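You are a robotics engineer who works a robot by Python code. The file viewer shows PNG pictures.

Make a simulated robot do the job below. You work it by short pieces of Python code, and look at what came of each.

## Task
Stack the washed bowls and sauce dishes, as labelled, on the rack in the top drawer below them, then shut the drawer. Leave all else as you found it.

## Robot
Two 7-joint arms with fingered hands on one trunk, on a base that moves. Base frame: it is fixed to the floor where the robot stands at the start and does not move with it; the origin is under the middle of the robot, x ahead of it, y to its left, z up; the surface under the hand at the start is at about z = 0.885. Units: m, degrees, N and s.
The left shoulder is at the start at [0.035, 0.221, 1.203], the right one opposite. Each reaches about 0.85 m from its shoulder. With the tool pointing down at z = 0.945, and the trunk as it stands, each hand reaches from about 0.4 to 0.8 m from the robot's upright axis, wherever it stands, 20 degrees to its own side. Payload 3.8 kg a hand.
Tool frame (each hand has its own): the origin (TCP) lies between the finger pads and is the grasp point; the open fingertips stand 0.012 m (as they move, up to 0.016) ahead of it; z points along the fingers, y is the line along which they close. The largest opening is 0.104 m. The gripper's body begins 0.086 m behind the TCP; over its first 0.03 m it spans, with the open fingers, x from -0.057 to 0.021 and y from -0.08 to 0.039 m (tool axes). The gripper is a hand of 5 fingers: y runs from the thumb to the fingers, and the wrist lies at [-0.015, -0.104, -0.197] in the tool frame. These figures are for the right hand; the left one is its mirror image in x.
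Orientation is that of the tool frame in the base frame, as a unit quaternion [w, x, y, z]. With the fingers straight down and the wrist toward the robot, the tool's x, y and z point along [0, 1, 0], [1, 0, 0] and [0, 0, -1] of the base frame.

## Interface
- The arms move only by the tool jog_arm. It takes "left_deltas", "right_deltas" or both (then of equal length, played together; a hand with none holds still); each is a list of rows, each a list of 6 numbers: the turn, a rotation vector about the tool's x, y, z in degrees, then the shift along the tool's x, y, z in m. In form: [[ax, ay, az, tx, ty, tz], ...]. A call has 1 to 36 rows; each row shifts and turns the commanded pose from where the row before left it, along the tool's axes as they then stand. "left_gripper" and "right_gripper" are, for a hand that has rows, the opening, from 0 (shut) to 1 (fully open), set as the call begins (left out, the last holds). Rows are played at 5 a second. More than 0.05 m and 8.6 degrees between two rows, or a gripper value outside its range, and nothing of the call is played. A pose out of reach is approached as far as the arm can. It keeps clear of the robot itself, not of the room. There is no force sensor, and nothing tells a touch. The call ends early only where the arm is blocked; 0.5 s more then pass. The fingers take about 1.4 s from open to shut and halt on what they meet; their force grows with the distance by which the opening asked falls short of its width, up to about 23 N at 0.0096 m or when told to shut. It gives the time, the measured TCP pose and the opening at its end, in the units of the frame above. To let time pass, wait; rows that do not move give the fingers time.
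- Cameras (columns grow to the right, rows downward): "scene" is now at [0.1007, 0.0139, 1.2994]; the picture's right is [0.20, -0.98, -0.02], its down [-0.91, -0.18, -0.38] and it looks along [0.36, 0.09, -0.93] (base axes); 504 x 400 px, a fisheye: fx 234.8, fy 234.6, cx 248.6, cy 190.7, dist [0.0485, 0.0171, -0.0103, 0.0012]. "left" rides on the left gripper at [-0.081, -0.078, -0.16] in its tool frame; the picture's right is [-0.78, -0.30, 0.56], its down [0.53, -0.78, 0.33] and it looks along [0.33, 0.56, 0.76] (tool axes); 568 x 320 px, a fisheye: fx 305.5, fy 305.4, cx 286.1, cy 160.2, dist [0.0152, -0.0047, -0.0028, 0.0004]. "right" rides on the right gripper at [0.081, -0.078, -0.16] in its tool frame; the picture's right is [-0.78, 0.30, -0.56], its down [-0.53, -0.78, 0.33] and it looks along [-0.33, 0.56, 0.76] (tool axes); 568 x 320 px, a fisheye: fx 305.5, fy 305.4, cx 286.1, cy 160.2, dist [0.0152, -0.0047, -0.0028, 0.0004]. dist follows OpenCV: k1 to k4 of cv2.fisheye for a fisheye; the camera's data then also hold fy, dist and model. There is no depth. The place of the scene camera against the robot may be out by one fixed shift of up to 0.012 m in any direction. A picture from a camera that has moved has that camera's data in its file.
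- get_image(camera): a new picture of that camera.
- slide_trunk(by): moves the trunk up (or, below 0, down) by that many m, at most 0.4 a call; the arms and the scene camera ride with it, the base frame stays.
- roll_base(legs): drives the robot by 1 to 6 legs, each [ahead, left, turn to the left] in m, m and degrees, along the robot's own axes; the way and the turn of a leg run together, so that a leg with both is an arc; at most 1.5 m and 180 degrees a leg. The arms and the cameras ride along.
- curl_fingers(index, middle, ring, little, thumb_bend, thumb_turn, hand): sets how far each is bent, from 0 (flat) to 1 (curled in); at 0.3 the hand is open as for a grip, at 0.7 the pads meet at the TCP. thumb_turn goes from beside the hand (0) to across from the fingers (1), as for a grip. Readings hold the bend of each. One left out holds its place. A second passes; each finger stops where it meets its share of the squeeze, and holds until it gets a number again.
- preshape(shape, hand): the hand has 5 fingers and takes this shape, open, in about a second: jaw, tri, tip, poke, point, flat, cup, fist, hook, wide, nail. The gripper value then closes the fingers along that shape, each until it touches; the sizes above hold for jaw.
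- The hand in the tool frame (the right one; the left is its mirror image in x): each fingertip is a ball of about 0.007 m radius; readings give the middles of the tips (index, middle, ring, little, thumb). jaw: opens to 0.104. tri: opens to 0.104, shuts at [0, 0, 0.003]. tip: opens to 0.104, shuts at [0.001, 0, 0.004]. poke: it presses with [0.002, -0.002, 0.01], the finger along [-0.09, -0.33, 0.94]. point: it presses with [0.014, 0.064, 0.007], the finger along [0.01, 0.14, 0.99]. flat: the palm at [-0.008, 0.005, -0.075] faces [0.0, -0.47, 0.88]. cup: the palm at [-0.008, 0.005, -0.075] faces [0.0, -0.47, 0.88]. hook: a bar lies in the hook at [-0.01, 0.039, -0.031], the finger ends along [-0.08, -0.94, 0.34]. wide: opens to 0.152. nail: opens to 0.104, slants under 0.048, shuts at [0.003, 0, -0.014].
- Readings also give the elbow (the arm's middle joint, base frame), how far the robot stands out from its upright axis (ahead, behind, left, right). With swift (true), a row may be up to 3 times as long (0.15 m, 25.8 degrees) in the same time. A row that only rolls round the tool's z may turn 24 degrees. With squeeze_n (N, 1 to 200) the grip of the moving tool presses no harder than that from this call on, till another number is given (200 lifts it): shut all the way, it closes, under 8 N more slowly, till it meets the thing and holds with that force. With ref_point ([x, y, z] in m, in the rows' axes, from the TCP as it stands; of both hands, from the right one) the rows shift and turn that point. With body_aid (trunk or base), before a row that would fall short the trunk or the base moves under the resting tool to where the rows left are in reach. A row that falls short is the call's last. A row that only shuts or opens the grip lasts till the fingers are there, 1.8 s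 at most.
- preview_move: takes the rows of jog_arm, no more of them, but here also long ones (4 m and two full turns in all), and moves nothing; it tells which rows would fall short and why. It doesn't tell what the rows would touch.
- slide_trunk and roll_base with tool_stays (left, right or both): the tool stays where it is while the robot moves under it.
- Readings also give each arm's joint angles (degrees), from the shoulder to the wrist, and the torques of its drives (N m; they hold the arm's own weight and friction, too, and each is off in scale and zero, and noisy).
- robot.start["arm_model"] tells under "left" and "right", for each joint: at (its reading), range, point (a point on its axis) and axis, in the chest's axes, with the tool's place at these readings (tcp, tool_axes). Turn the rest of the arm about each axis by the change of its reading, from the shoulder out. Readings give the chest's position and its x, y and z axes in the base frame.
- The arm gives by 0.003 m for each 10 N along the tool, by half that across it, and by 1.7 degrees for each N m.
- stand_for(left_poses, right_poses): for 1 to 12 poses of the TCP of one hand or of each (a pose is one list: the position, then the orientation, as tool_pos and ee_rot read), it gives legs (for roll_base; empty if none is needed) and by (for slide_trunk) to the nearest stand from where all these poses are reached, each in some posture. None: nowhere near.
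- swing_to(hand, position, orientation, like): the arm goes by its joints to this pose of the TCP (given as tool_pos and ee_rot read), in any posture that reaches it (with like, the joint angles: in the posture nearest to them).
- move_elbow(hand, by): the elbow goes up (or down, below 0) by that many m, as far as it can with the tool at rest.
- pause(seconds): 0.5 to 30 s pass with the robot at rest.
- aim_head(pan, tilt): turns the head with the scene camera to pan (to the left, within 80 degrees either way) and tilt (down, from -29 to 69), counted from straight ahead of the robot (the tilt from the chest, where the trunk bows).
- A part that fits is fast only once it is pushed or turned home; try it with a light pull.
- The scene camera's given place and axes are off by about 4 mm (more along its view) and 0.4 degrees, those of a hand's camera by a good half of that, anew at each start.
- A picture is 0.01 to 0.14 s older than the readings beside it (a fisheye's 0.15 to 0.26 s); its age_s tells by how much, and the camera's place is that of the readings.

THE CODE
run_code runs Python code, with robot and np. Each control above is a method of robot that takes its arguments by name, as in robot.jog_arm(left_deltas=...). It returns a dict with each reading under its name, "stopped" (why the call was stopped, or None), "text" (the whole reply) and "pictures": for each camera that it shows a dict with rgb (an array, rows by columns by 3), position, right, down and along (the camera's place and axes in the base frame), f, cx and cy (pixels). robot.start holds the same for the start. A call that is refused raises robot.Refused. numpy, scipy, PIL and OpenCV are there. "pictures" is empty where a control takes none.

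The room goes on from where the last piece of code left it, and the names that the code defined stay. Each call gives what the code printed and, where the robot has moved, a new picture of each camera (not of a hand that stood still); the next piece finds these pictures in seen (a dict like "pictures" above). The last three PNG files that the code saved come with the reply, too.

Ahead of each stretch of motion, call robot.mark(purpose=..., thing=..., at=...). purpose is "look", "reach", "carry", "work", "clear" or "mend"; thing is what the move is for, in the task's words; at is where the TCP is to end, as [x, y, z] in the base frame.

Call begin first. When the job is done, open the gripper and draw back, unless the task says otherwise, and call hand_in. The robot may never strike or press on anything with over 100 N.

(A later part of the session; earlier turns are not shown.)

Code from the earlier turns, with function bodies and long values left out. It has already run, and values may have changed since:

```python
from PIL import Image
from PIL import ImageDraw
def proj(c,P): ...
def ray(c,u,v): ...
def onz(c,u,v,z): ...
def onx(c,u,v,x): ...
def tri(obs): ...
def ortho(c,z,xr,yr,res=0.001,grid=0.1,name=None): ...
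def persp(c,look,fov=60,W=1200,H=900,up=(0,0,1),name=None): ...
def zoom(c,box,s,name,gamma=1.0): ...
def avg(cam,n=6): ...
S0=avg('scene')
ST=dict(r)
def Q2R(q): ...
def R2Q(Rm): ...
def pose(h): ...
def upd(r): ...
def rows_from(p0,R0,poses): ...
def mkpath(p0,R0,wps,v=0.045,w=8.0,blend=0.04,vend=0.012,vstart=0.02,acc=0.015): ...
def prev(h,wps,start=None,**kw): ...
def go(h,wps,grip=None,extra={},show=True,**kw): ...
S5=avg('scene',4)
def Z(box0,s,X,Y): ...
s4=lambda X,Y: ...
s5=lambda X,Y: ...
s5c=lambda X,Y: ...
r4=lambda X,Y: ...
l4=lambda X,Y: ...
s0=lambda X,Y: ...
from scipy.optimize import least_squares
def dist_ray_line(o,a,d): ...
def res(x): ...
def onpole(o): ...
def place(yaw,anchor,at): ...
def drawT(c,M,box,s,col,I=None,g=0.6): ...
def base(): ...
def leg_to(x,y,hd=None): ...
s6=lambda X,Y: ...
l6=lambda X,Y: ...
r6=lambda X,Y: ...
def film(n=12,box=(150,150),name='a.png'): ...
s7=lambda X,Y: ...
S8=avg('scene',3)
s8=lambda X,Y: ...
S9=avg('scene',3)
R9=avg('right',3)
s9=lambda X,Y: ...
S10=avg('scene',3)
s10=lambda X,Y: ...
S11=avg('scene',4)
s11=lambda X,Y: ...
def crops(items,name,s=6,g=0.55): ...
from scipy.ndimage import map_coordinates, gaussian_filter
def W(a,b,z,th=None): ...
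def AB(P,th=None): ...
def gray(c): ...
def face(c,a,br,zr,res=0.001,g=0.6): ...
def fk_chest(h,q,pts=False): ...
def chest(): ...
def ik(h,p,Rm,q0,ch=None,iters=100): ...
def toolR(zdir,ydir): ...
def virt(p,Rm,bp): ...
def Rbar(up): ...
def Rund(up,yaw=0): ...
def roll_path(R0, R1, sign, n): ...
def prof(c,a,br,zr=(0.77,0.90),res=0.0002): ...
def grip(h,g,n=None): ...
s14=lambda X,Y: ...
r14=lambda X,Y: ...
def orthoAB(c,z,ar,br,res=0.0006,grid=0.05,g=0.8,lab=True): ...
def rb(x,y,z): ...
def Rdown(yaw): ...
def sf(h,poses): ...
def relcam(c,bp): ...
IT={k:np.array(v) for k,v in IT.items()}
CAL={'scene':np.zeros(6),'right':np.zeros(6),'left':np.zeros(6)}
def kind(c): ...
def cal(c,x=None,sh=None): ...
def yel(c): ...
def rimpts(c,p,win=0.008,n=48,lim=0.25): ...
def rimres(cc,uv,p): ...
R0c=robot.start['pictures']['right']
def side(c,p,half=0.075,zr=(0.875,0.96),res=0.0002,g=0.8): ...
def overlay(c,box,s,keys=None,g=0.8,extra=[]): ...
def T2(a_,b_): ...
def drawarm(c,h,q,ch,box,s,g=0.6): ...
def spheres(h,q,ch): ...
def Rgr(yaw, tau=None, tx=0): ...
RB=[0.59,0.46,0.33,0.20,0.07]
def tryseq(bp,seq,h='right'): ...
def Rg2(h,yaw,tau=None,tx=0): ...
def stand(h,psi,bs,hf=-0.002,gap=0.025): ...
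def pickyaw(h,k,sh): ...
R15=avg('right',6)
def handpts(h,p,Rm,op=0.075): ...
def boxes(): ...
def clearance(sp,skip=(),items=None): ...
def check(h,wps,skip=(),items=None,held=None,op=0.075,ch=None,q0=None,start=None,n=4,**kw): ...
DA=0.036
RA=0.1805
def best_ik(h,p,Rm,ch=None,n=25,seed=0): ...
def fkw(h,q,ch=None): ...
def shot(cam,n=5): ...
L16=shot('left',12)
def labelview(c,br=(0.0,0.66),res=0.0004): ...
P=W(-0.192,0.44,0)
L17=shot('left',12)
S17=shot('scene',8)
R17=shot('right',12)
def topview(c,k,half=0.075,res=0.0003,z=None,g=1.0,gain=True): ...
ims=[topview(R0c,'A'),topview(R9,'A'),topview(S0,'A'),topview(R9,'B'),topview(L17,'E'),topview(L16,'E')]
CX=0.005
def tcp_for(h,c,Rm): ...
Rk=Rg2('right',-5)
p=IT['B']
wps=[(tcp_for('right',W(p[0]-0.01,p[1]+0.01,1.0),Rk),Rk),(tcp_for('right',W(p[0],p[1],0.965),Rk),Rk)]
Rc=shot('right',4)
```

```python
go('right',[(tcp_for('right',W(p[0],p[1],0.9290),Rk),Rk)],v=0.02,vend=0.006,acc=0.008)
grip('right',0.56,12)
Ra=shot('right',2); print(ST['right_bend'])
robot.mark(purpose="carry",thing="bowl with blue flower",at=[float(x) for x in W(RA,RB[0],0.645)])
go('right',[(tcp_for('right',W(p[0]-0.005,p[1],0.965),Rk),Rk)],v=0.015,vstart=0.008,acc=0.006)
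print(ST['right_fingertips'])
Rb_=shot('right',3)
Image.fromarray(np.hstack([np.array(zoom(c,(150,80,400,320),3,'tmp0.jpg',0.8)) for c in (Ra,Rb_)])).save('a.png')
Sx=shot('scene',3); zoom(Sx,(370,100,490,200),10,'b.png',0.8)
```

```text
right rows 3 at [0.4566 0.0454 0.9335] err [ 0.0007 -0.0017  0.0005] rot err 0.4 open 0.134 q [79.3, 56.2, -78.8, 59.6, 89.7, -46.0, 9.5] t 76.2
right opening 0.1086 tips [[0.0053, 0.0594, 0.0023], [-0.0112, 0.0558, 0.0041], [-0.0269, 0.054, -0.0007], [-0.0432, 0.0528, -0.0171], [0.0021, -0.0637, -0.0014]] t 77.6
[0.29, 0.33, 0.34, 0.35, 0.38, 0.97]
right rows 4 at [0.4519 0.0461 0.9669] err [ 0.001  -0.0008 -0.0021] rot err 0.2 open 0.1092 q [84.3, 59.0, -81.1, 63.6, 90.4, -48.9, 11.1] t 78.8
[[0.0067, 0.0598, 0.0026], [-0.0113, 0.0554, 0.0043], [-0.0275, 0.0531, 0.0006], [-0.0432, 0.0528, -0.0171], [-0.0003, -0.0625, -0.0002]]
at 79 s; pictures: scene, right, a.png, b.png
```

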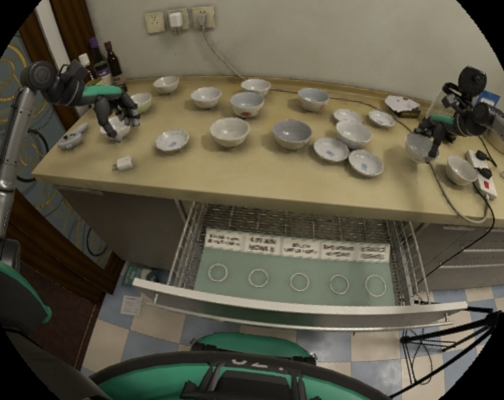

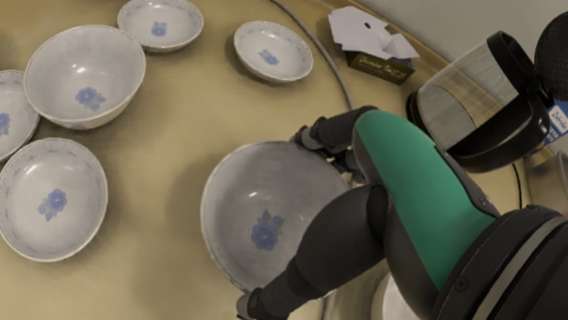

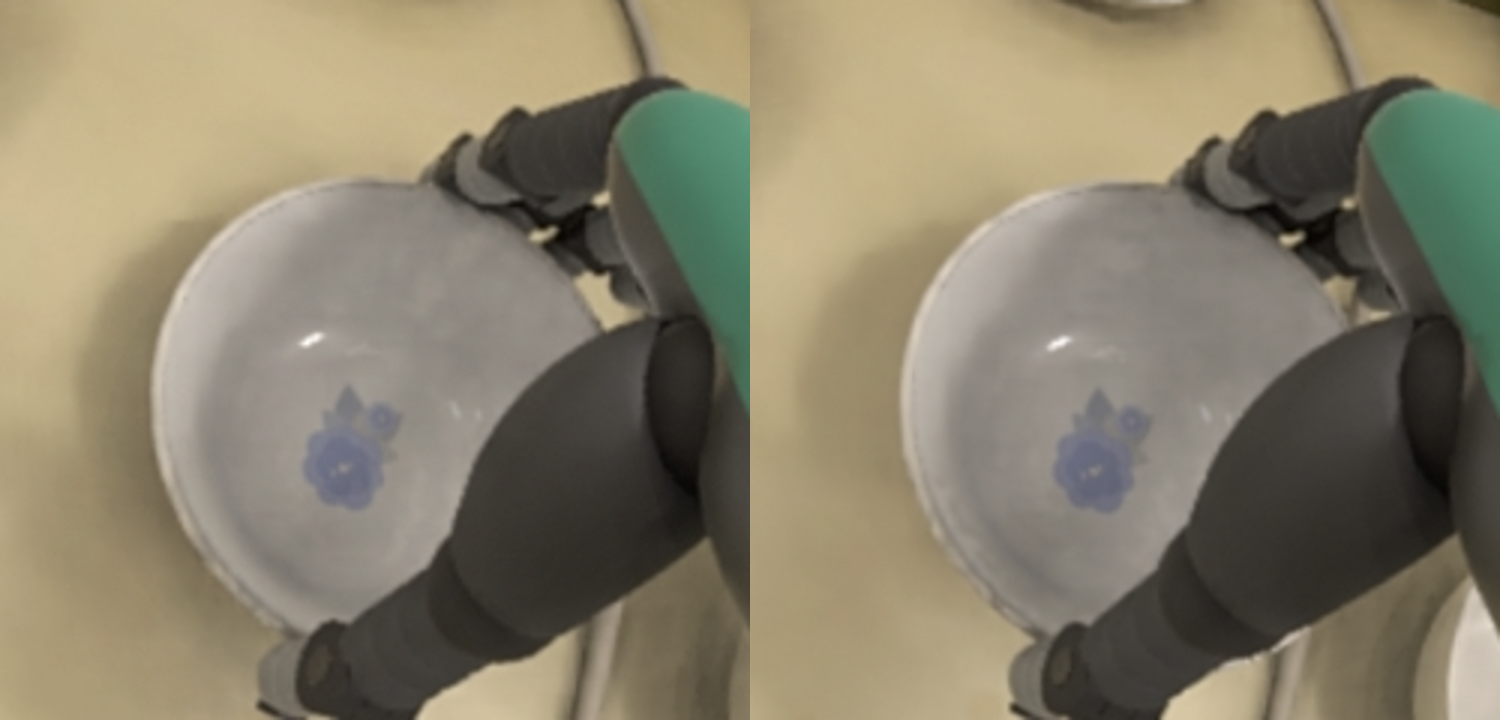

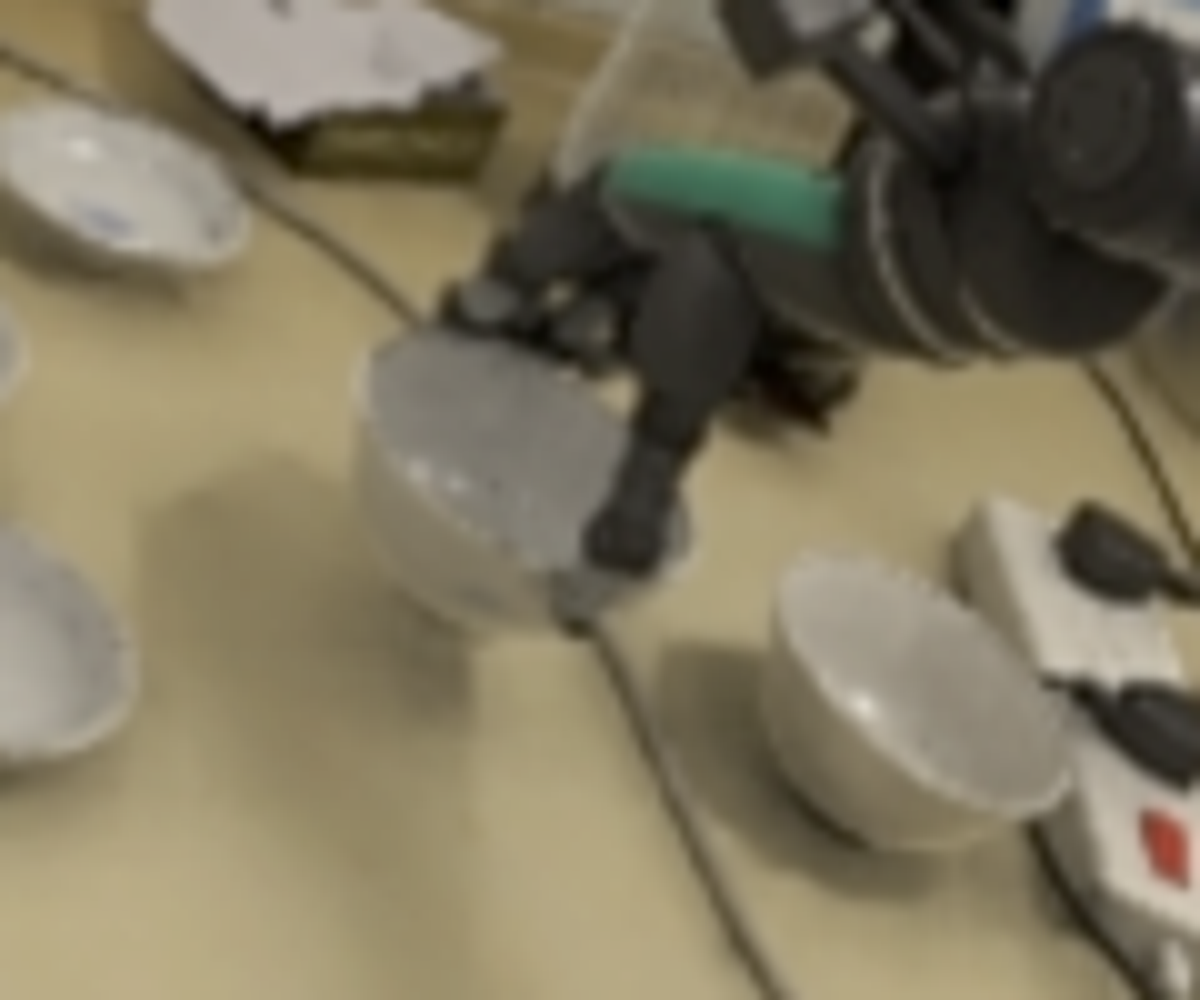

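```python
def ringpts(c,p,n=36,win=0.005):
    cc=cal(c); Y=gaussian_filter(c['rgb'][...,0].astype(float),0.4); out=[]
    for t in np.linspace(0,2*np.pi,n,endpoint=False):
        s=np.linspace(-win,win,41); uv=proj(cc,W(p[0]+(p[3]+s)*np.cos(t),p[1]+(p[3]+s)*np.sin(t),p[2]))
        if uv.min()<2 or uv[:,0].max()>Y.shape[1]-3 or uv[:,1].max()>Y.shape[0]-3: continue
        pr=map_coordinates(Y,[uv[:,1],uv[:,0]],order=3,prefilter=False); i=np.argmax(pr)
        if 4<i<36 and pr[i]-max(pr[0],pr[-1])>8 and min(pr[0],pr[-1])>50:
            w=np.maximum(0,pr-(pr[i]+max(pr[0],pr[-1]))/2); out.append((w@uv)/w.sum())
    return np.array(out).reshape(-1,2)
RING=np.array([[0.1795,0.589,0.597,0.0285],[0.180,0.459,0.597,0.0285],[0.1805,0.329,0.597,0.0285],[0.181,0.199,0.597,0.030],[0.1815,0.069,0.597,0.036]])
# left camera calibration from known rims
ob=[(c,k,rimpts(c,IT[k],0.008)) for c in (L16,L17) for k in ('E','D5','G','I','GREEN','PEONY')]; ob=[o for o in ob if len(o[2])>=8]
obr=[(c,i,ringpts(c,RING[i],win=0.008)) for c in (L16,L17,R15,R17,S17) for i in range(5)]; obr=[o for o in obr if len(o[2])>=14]
def rs(x):
    cs=lambda c: cal(c,x[:6]) if kind(c)=='left' else cal(c)
    ring=lambda i: np.array([x[6]+x[8]*(i-2),x[7]-x[9]*(i-2),x[10],x[11+i]])
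    return np.r_[np.concatenate([rimres(cs(c),uv,IT[k]) for c,k,uv in ob]+[rimres(cs(c),uv,ring(i)) for c,i,uv in obr]),x[:3]/0.003,x[3:6]/0.002]
so=least_squares(rs,np.r_[np.zeros(6),0.1805,0.329,0.0005,0.13,0.597,RING[:,3]],loss='soft_l1',f_scale=0.5,x_scale=0.002); x=so.x
print(np.degrees(x[:3]).round(2),x[3:6].round(4),x[6:].round(4),np.sqrt(np.mean(so.fun**2)),len(ob),len(obr))
CAL['left']=x[:6]; RING=np.array([[x[6]+x[8]*(i-2),x[7]-x[9]*(i-2),x[10],x[11+i]] for i in range(5)]); print(RING.round(4))
def fit_item(c,p0,free=(0,1,2),win=0.006,lim=None):
    p=np.array(p0,float)
    for w_ in (win,0.003):
        uv=rimpts(c,p,w_,n=72)
        if len(uv)<10: return p,len(uv),None
        def f(x):
            q=p.copy(); q[list(free)]=x; return rimres(cal(c),uv,q)
        s_=least_squares(f,p[list(free)],loss='soft_l1',f_scale=0.5,x_scale=0.002); p[list(free)]=s_.x
    return p,len(uv),round(float(np.sqrt(np.mean(s_.fun**2))),2)
print('B before',fit_item(Rc,IT['B']),'grasped',fit_item(Ra,IT['B']))
ph,n_,e_=fit_item(Rb_,IT['B']+[-0.005,0,0.034,0]); print('held',ph,n_,e_)
tp,tR=pose('right'); off=tR.inv().apply(W(*ph[:3])-tp); print('rim centre in tool',off.round(4))
overlay(Rb_,(150,80,400,320),5,keys=[],extra=[ph]).save('a.png')
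overlay(R17,(0,180,280,320),5,keys=[],extra=RING).save('b.png')
```

```text
[ 0.45  0.02 -0.21] [ 0.0001  0.0084 -0.0007] [0.1773 0.3283 0.0014 0.1286 0.6051 0.0281 0.0284 0.028  0.0299 0.0354] 0.7622193912715872 10 17
[[0.1745 0.5855 0.6051 0.0281]
 [0.1759 0.4569 0.6051 0.0284]
 [0.1773 0.3283 0.6051 0.028 ]
 [0.1786 0.1997 0.6051 0.0299]
 [0.18   0.0711 0.6051 0.0354]]
B before (array([0.46162741, 0.02506384, 0.92704012, 0.05600201]), 21, 0.78) grasped (array([0.45288456, 0.02465658, 0.94359289, 0.05600201]), 14, 1.21)
held [0.45326338 0.02480308 0.970462   0.05600201] 15 0.28
rim centre in tool [-0.0023  0.0002 -0.0041]
at 79 s; pictures: a.png, b.png
```

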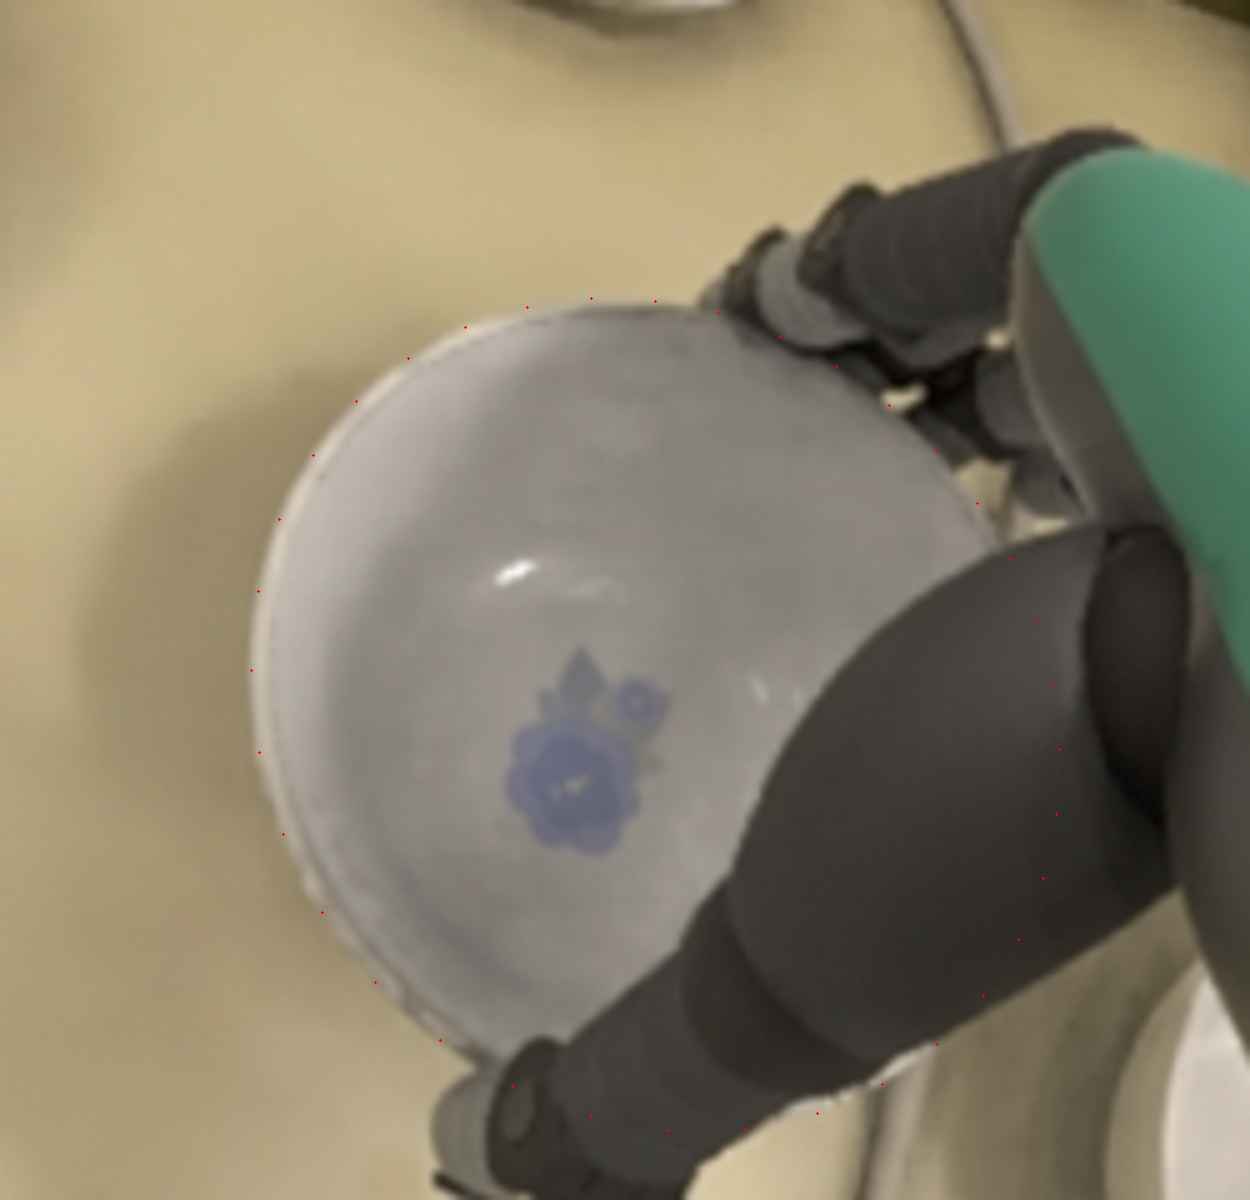

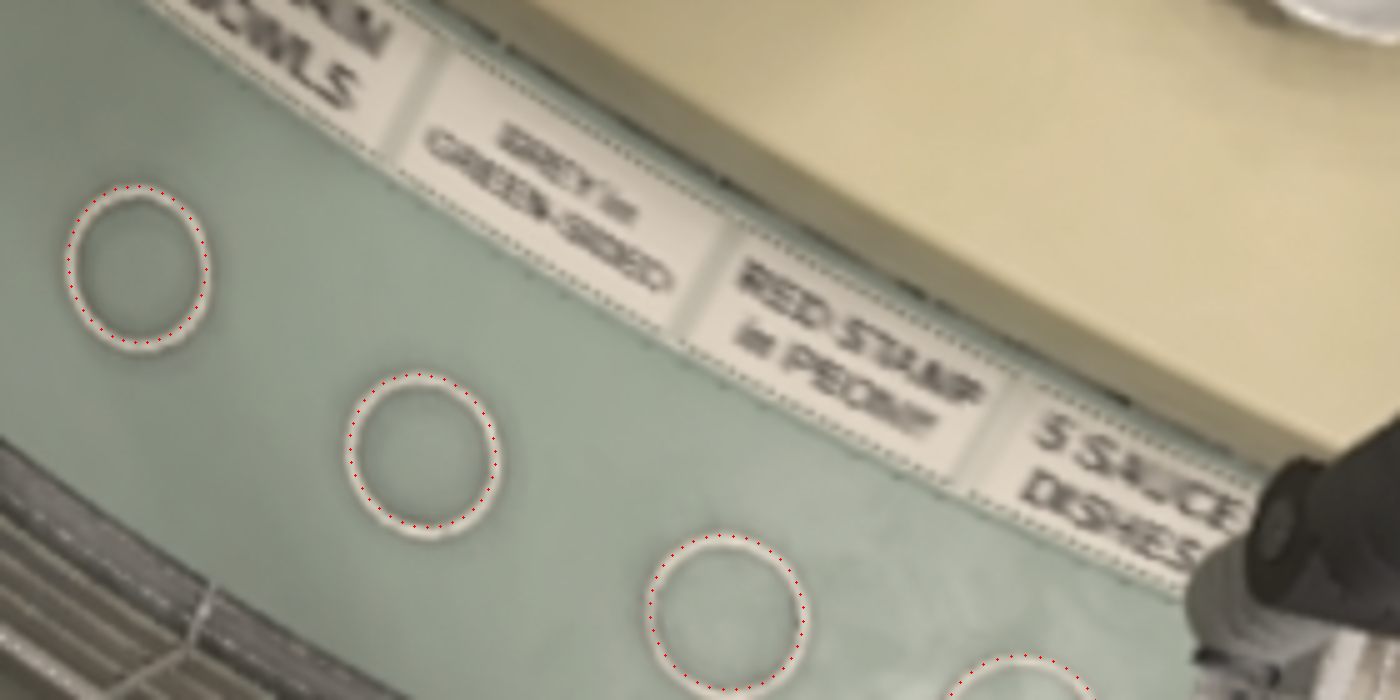

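```python
CAL['left']=np.zeros(6)
RING0=np.array([[0.1795,0.589,0.597,0.0285],[0.180,0.459,0.597,0.0285],[0.1805,0.329,0.597,0.0285],[0.181,0.199,0.597,0.030],[0.1815,0.069,0.597,0.036]])
def fit_rings(cams,z=None):
    obr=[(cal(c),i,ringpts(c,RING0[i],win=0.007)) for c in cams for i in range(5)]; obr=[o for o in obr if len(o[2])>=14]
    def rs(x):
        ring=lambda i: np.array([x[0]+x[2]*(i-2),x[1]-x[3]*(i-2),x[4] if z is None else z,x[5+i]])
        return np.r_[np.concatenate([rimres(c,uv,ring(i)) for c,i,uv in obr]),(x[5:]-RING0[:,3])/0.01,(x[4]-0.597)/0.1]
    so=least_squares(rs,np.r_[0.1805,0.329,0.0005,0.13,0.597,RING0[:,3]],loss='soft_l1',f_scale=0.5,x_scale=0.002)
    return so.x.round(4),round(np.sqrt(np.mean(so.fun**2)),2),len(obr)
print(fit_rings([R15,R17])); print(fit_rings([R15,R17,S17])); print(fit_rings([L16,L17]))
for c in (R15,R17,S17,L16,L17): print(fit_rings([c],0.597))
overlay(L17,(60,0,568,320),3,extra=RING0).save('a.png'); overlay(L16,(60,0,568,320),3,extra=RING0).save('b.png')
print(AB(L16['position']),AB(L17['position']),ST['left_tool_pos'])
```

```text
(array([0.1766, 0.3267, 0.0012, 0.1269, 0.6123, 0.0285, 0.028 , 0.0277,
       0.0296, 0.035 ]), np.float64(0.31), 7)
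(array([0.1768, 0.3277, 0.0013, 0.1279, 0.6073, 0.028 , 0.0283, 0.0279,
       0.0298, 0.0353]), np.float64(0.4), 12)
(array([0.181 , 0.3244, 0.0014, 0.1302, 0.6   , 0.0285, 0.0285, 0.0285,
       0.0307, 0.036 ]), np.float64(0.1), 4)
(array([0.1804, 0.3302, 0.0008, 0.1297, 0.597 , 0.0285, 0.0283, 0.0283,
       0.0304, 0.0359]), np.float64(0.09), 4)
(array([0.1757, 0.3278, 0.0009, 0.1302, 0.597 , 0.0285, 0.0285, 0.0285,
       0.0305, 0.036 ]), np.float64(0.09), 3)
(array([0.1795, 0.3267, 0.0008, 0.13  , 0.597 , 0.0284, 0.0286, 0.0283,
       0.0303, 0.0359]), np.float64(0.17), 5)
(array([0.1814, 0.3231, 0.0014, 0.1309, 0.597 , 0.0286, 0.0286, 0.0286,
       0.0308, 0.036 ]), np.float64(0.1), 4)
Traceback (most recent call last):
  File "code60", line 12, in <module>
    for c in (R15,R17,S17,L16,L17): print(fit_rings([c],0.597))
                                          ~~~~~~~~~^^^^^^^^^^^
  File "code60", line 9, in fit_rings
    so=least_squares(rs,np.r_[0.1805,0.329,0.0005,0.13,0.597,RING0[:,3]],loss='soft_l1',f_scale=0.5,x_scale=0.002)
  File "code60", line 8, in rs
    return np.r_[np.concatenate([rimres(c,uv,ring(i)) for c,i,uv in obr]),(x[5:]-RING0[:,3])/0.01,(x[4]-0.597)/0.1]
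                 ~~~~~~~~~~~~~~^^^^^^^^^^^^^^^^^^^^^^^^^^^^^^^^^^^^^^^^^^
ValueError: need at least one array to concatenate
at 79 s; pictures: none, as the robot has not moved
```

```python
overlay(L17,(60,0,568,320),3,extra=RING0).save('a.png'); overlay(L16,(60,0,568,320),3,extra=RING0).save('b.png')
print(AB(L16['position']),AB(L17['position']),ST['left_tool_pos'])
L18=shot('left',4); S18=shot('scene',4)
print(L17['position'],L18['position'],L17['along'],L18['along'],L16['along'])
print(S17['position'],S18['position'],S17['along'],S18['along'])
print(fit_rings([S18],0.597))
overlay(R17,(0,0,400,320),4,extra=RING0).save('c.png')
```

```text
[0.08611299 0.59662477 1.2137    ] [0.2151621  0.74476515 1.2148    ] [0.2695, 0.7897, 1.0432]
[0.1851 0.7528 1.2148] [0.1856 0.7544 1.2141] [ 0.5831  0.0883 -0.8076] [ 0.5823  0.0899 -0.808 ] [ 0.5813  0.0925 -0.8084]
[-0.0867  0.4511  1.3229] [-0.0856  0.4517  1.3227] [ 0.6339  0.1234 -0.7635] [ 0.6331  0.123  -0.7643]
(array([0.1805, 0.3277, 0.0009, 0.13  , 0.597 , 0.0284, 0.0284, 0.0284,
       0.0306, 0.0361]), np.float64(0.13), 5)
at 79 s; pictures: a.png, b.png, c.png
```

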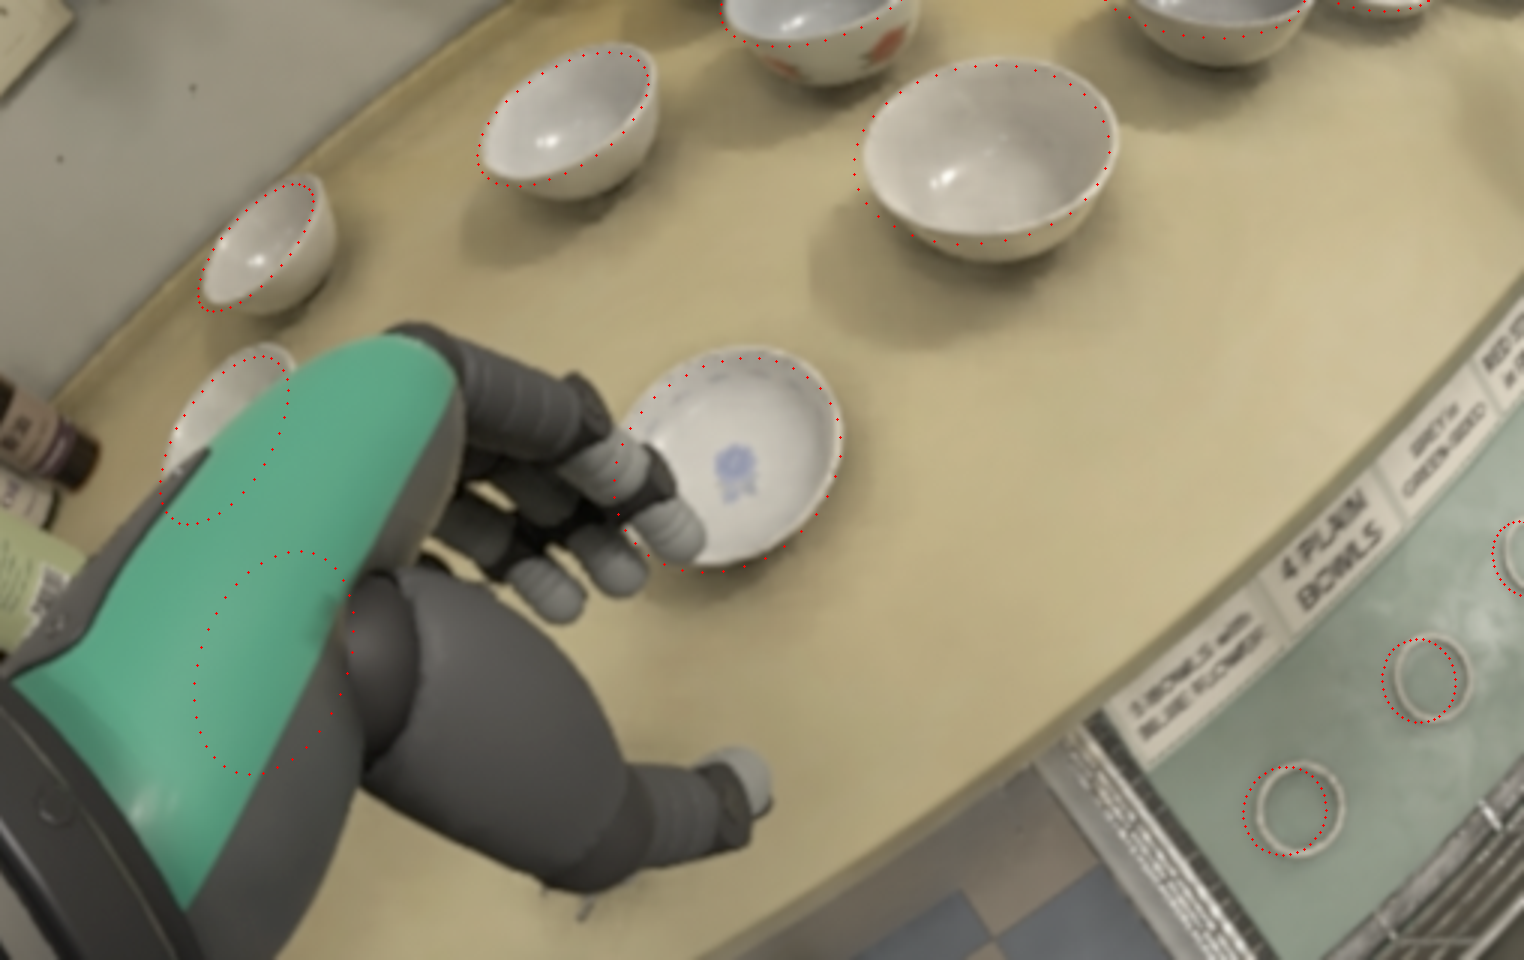

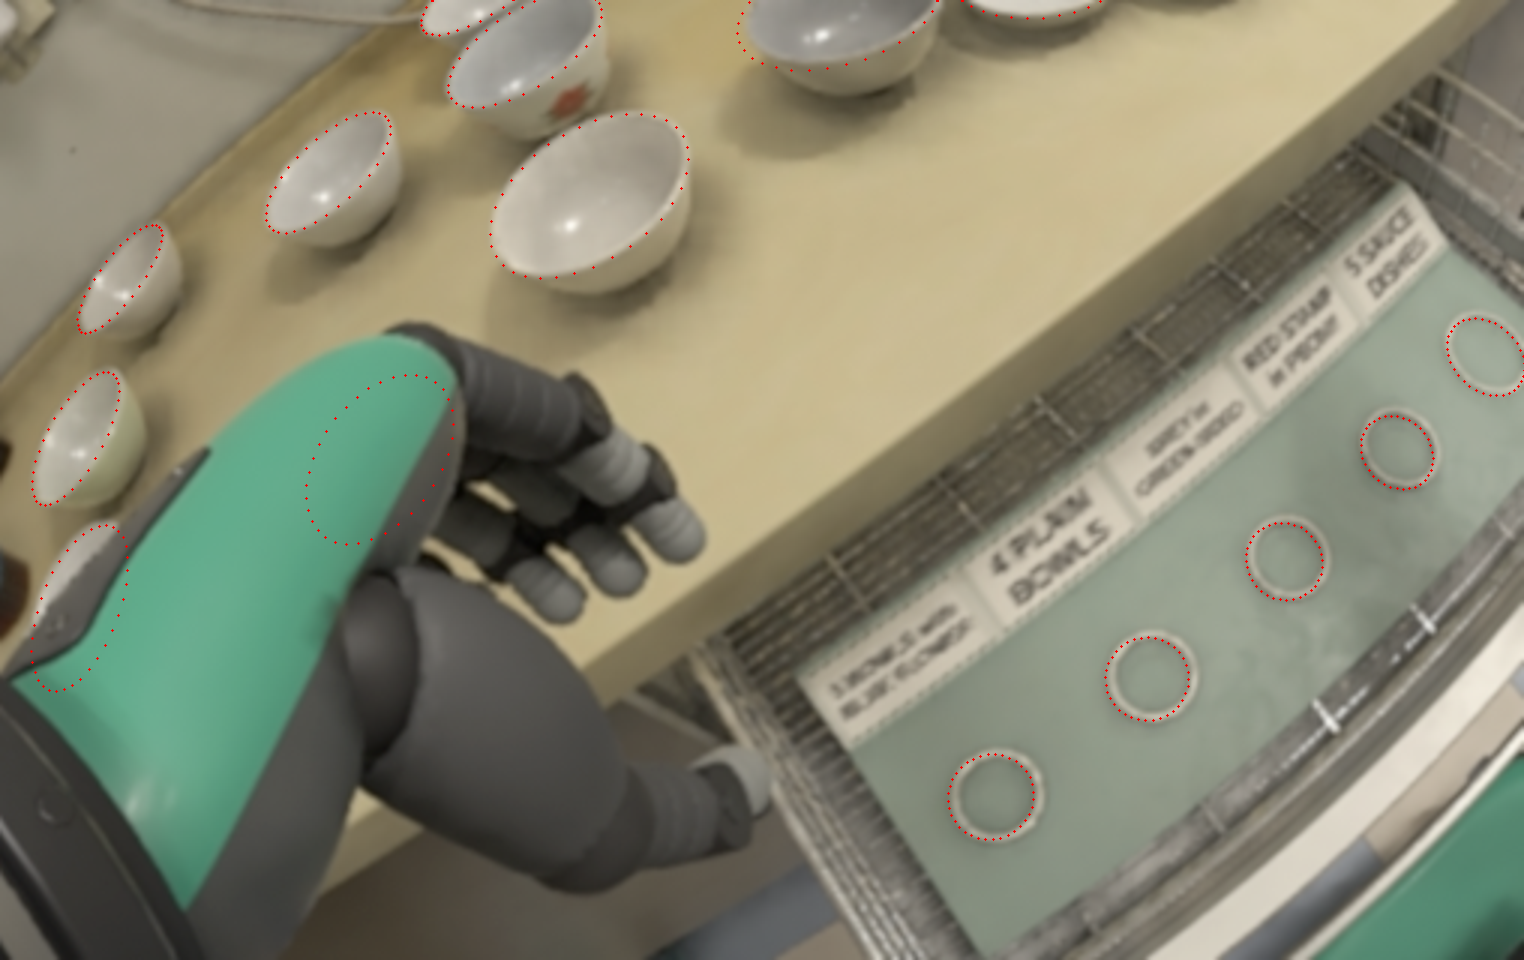

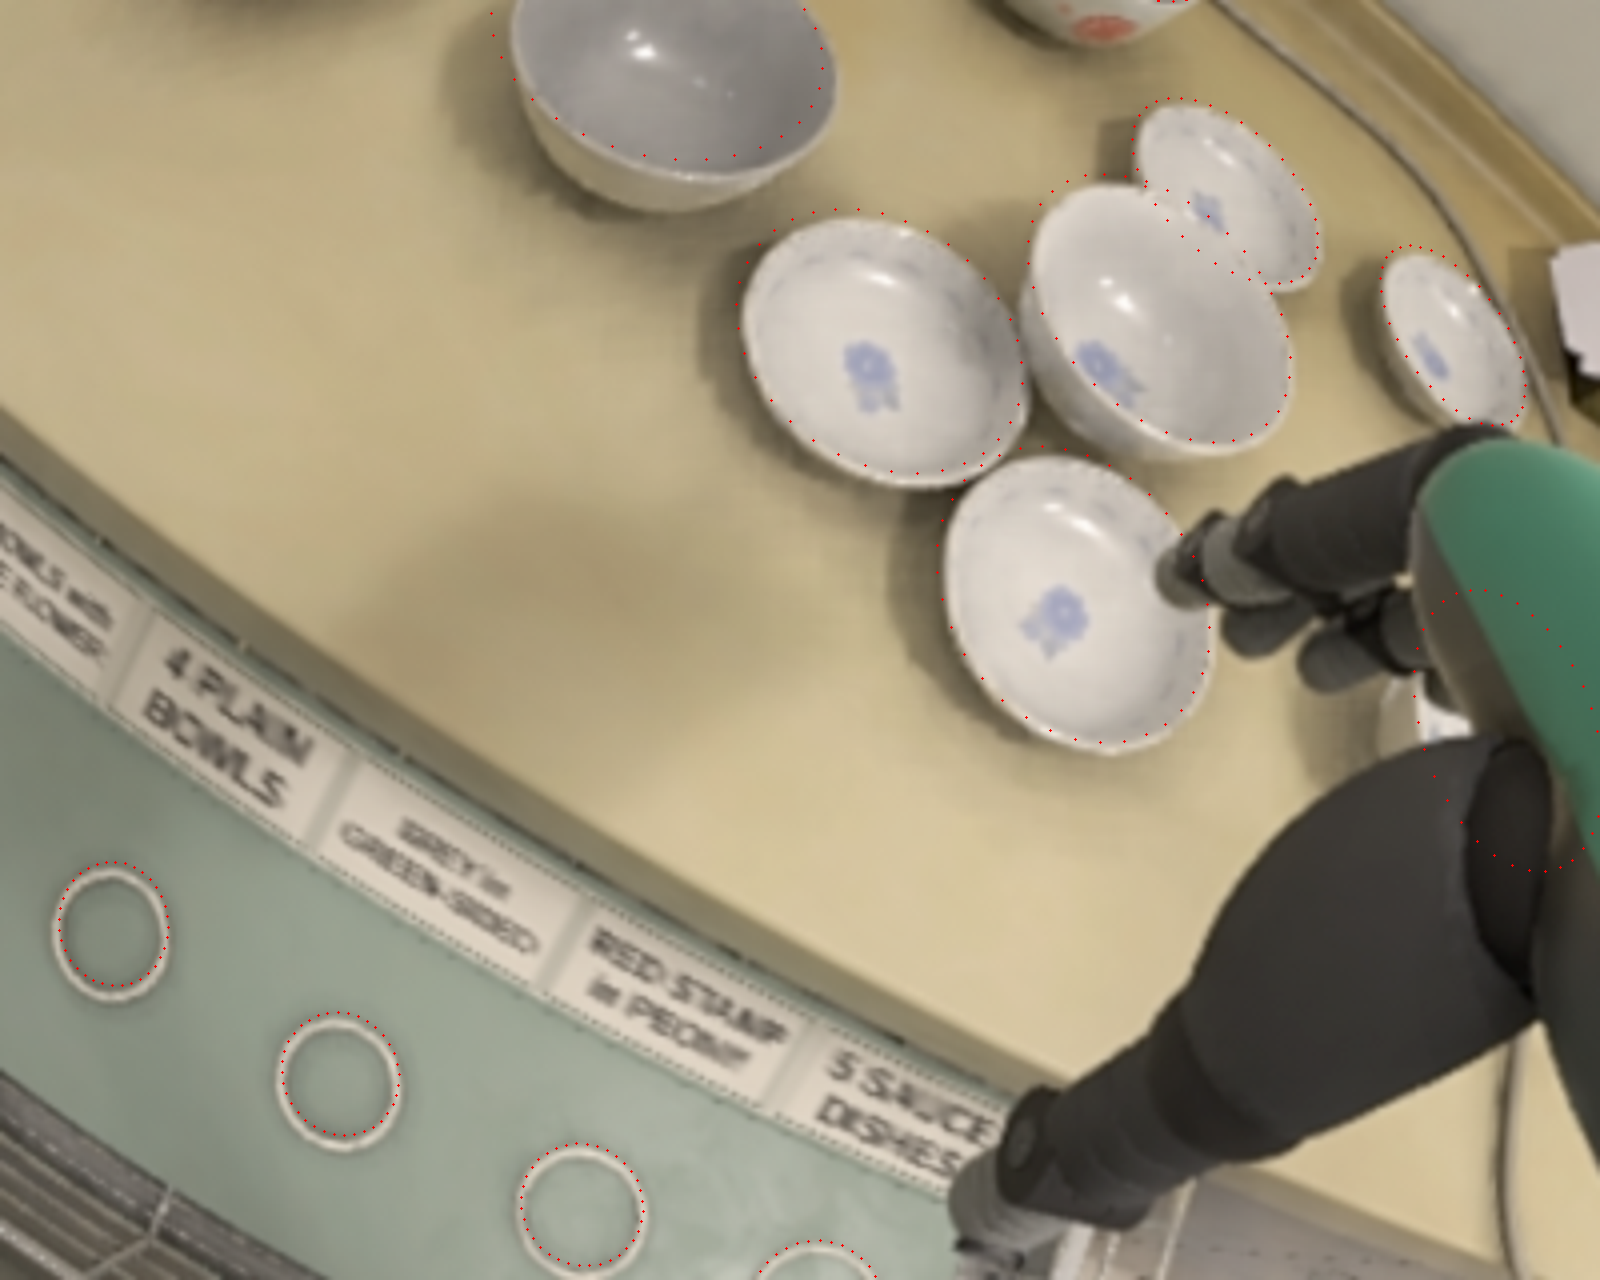

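```python
RING=np.array([[0.180+0.0009*(i-2),0.3285-0.13*(i-2),0.597,RING0[i,3]] for i in range(5)])
def at(off,a,b,z,Rm): return W(a,b,z)-Rm.apply(off)
off=np.array([-0.0028,0.0002,-0.004])
Rpl=Rg2('right',60); ra,rb_=RING[0,:2]
wps=[(at(off,0.43,0.06,1.005,Rg2('right',0)),Rg2('right',0)),(at(off,0.22,0.38,1.0,Rg2('right',45)),Rg2('right',45)),(at(off,0.165,0.54,0.92,Rpl),Rpl),(at(off,0.165,rb_,0.78,Rpl),Rpl,0.035),(at(off,ra-0.001,rb_,0.715,Rpl),Rpl,0.025),(at(off,ra,rb_,0.675,Rpl),Rpl,0.02)]
its={k:v for k,v in IT.items() if k!='B'}
fin=[(at(off,ra,rb_,0.645,Rpl),Rpl)]
t=prev('right',wps+fin); print(t); ck=check('right',wps+fin,items=its,held=(off,0.056,0.0525),op=0.062,n=6); print(ck)
```

```text
every row is in reach
right fingertips at the last pose, as now bent (base frame): [[0.174, 0.652, 0.64], [0.186, 0.641, 0.635], [0.2, 0.632, 0.636], [0.217, 0.623, 0.65], [0.123, 0.541, 0.642]]
([('panel', (0.019, 0, 25)), ('counter', (0.027, 26, 17)), ('railL', (0.029, 14, 22)), ('label', (0.039, 25, 25)), ('D1', (0.041, 48, 5)), ('frontrail', (0.047, 42, 21))], np.float64(0.0001), array([  57.,    6., -107.,   65.,   63.,  -20.,   14.]))
at 79 s; pictures: scene
```

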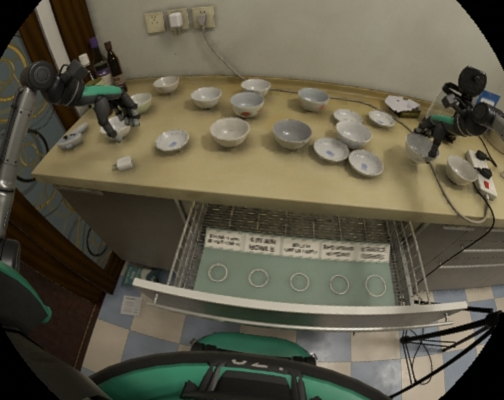

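```python
def camat(h,p,Rm):
    m=np.array([1 if h=='right' else -1,1,1]); c=dict(Rb_ if h=='right' else L18); tp,tR=(pose_Rb if h=='right' else pose_L18)
    T_=Rm*tR.inv(); c['position']=p+T_.apply(c['position']-tp)
    for k in ('right','down','along'): c[k]=T_.apply(c[k])
    return c
pose_Rb=pose('right'); pose_L18=pose('left')
dig=W(0.2305+DA+0.045*0.81,0.637,0.60+0.045*0.585)
I=zoom(Rb_,(0,0,568,320),2,'tmp0.jpg'); D=ImageDraw.Draw(I)
for b_,z_,y_ in [(0.5,0.9,60),(0.45,0.8,60),(0.40,0.8,60),(0.45,0.75,60),(0.5,0.8,45),(0.45,0.8,45),(0.5,0.75,60),(0.55,0.8,60)]:
    Rm=Rg2('right',y_); c=camat('right',at(off,0.165,b_,z_,Rm),Rm); uv=proj(c,dig); print(b_,z_,y_,uv.round(),np.linalg.norm(dig-c['position']).round(2))
    D.ellipse([uv[0]*2-5,uv[1]*2-5,uv[0]*2+5,uv[1]*2+5],outline=(255,0,0)); D.text(tuple(uv*2+6),f'{b_},{z_},{y_}',fill=(255,0,0))
I.save('a.png')
```

```text
0.5 0.9 60 [285. 179.] 0.53
0.45 0.8 60 [303. 123.] 0.47
0.4 0.8 60 [297.  97.] 0.5
0.45 0.75 60 [318. 105.] 0.43
0.5 0.8 45 [282. 133.] 0.44
0.45 0.8 45 [268. 105.] 0.46
0.5 0.75 60 [327. 135.] 0.41
0.55 0.8 60 [318. 184.] 0.43
at 79 s; pictures: a.png
```

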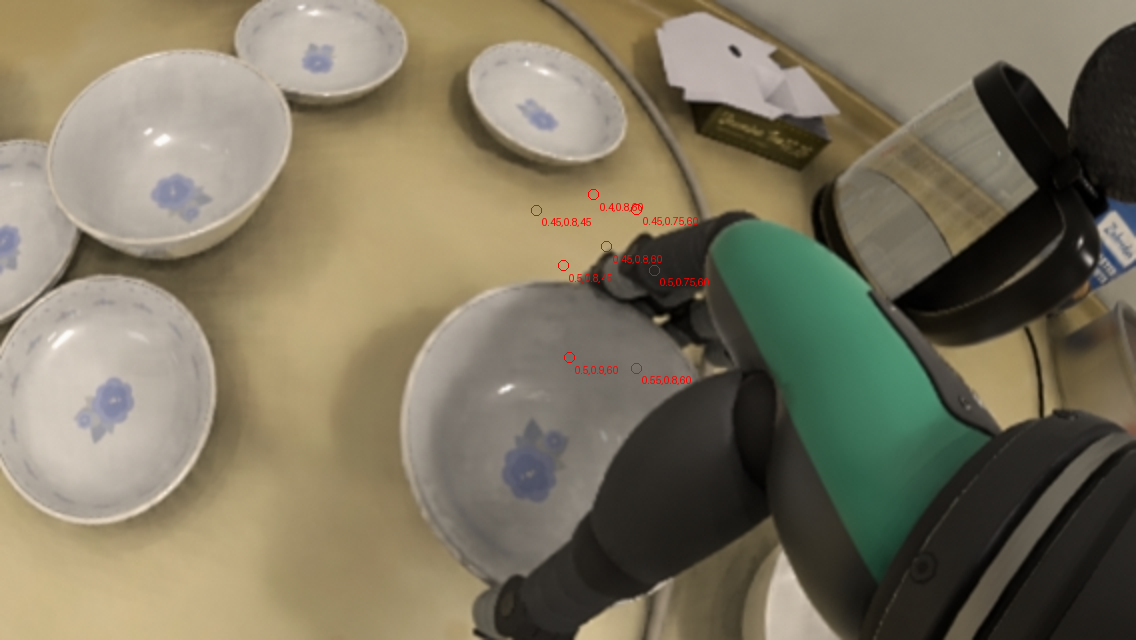

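```python
robot.mark(purpose="carry",thing="bowl with blue flower",at=[float(x) for x in at(off,ra,rb_,0.6475,Rpl)])
wps=[(at(off,0.42,0.05,1.0,Rg2('right',2)),Rg2('right',2)),(at(off,0.20,0.22,0.99,Rg2('right',42)),Rg2('right',42)),(at(off,0.165,0.31,0.90,Rpl),Rpl),(at(off,0.168,0.43,0.76,Rpl),Rpl,0.035)]
t=prev('right',wps); ck=check('right',wps,items=its,held=(off,0.056,0.0525),op=0.062,n=4); print(t[:60],ck)
if t.startswith('every') and ck[0][0][1][0]>0.012:
    go('right',wps,v=0.04,acc=0.01)
    print(ST['right_fingertips'],ST['right_elbow'])
    Rd=shot('right',16)
    Image.fromarray(labelview(Rd,(0.38,0.67),0.0002)).save('a.png')
    overlay(Rd,(0,0,568,320),3,keys=[],extra=RING,g=0.7).save('b.png')
```

```text
every row is in reach
right fingertips at the last pose, as  ([('counter', (0.025, 26, 14)), ('D1', (0.046, 50, 3)), ('frontrail', (0.052, 42, 17)), ('panel', (0.057, 42, 14))], np.float64(0.0), array([ 61.,  44., -96., 107.,  64., -32.,   9.]))
right rows 19 at [0.1479 0.4398 0.7558] err [ 0.0005  0.0019 -0.0009] rot err 0.2 open 0.1091 q [60.9, 44.0, -95.7, 106.5, 62.9, -32.0, 9.5] t 83.2
[[0.0068, 0.0579, 0.0029], [-0.0106, 0.0553, 0.0051], [-0.0275, 0.0531, 0.0006], [-0.0432, 0.0528, -0.0171], [0.0011, -0.0645, -0.0005]] [0.0287, 0.0393, 1.0716]
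at 83 s; pictures: scene, right, a.png, b.png
```

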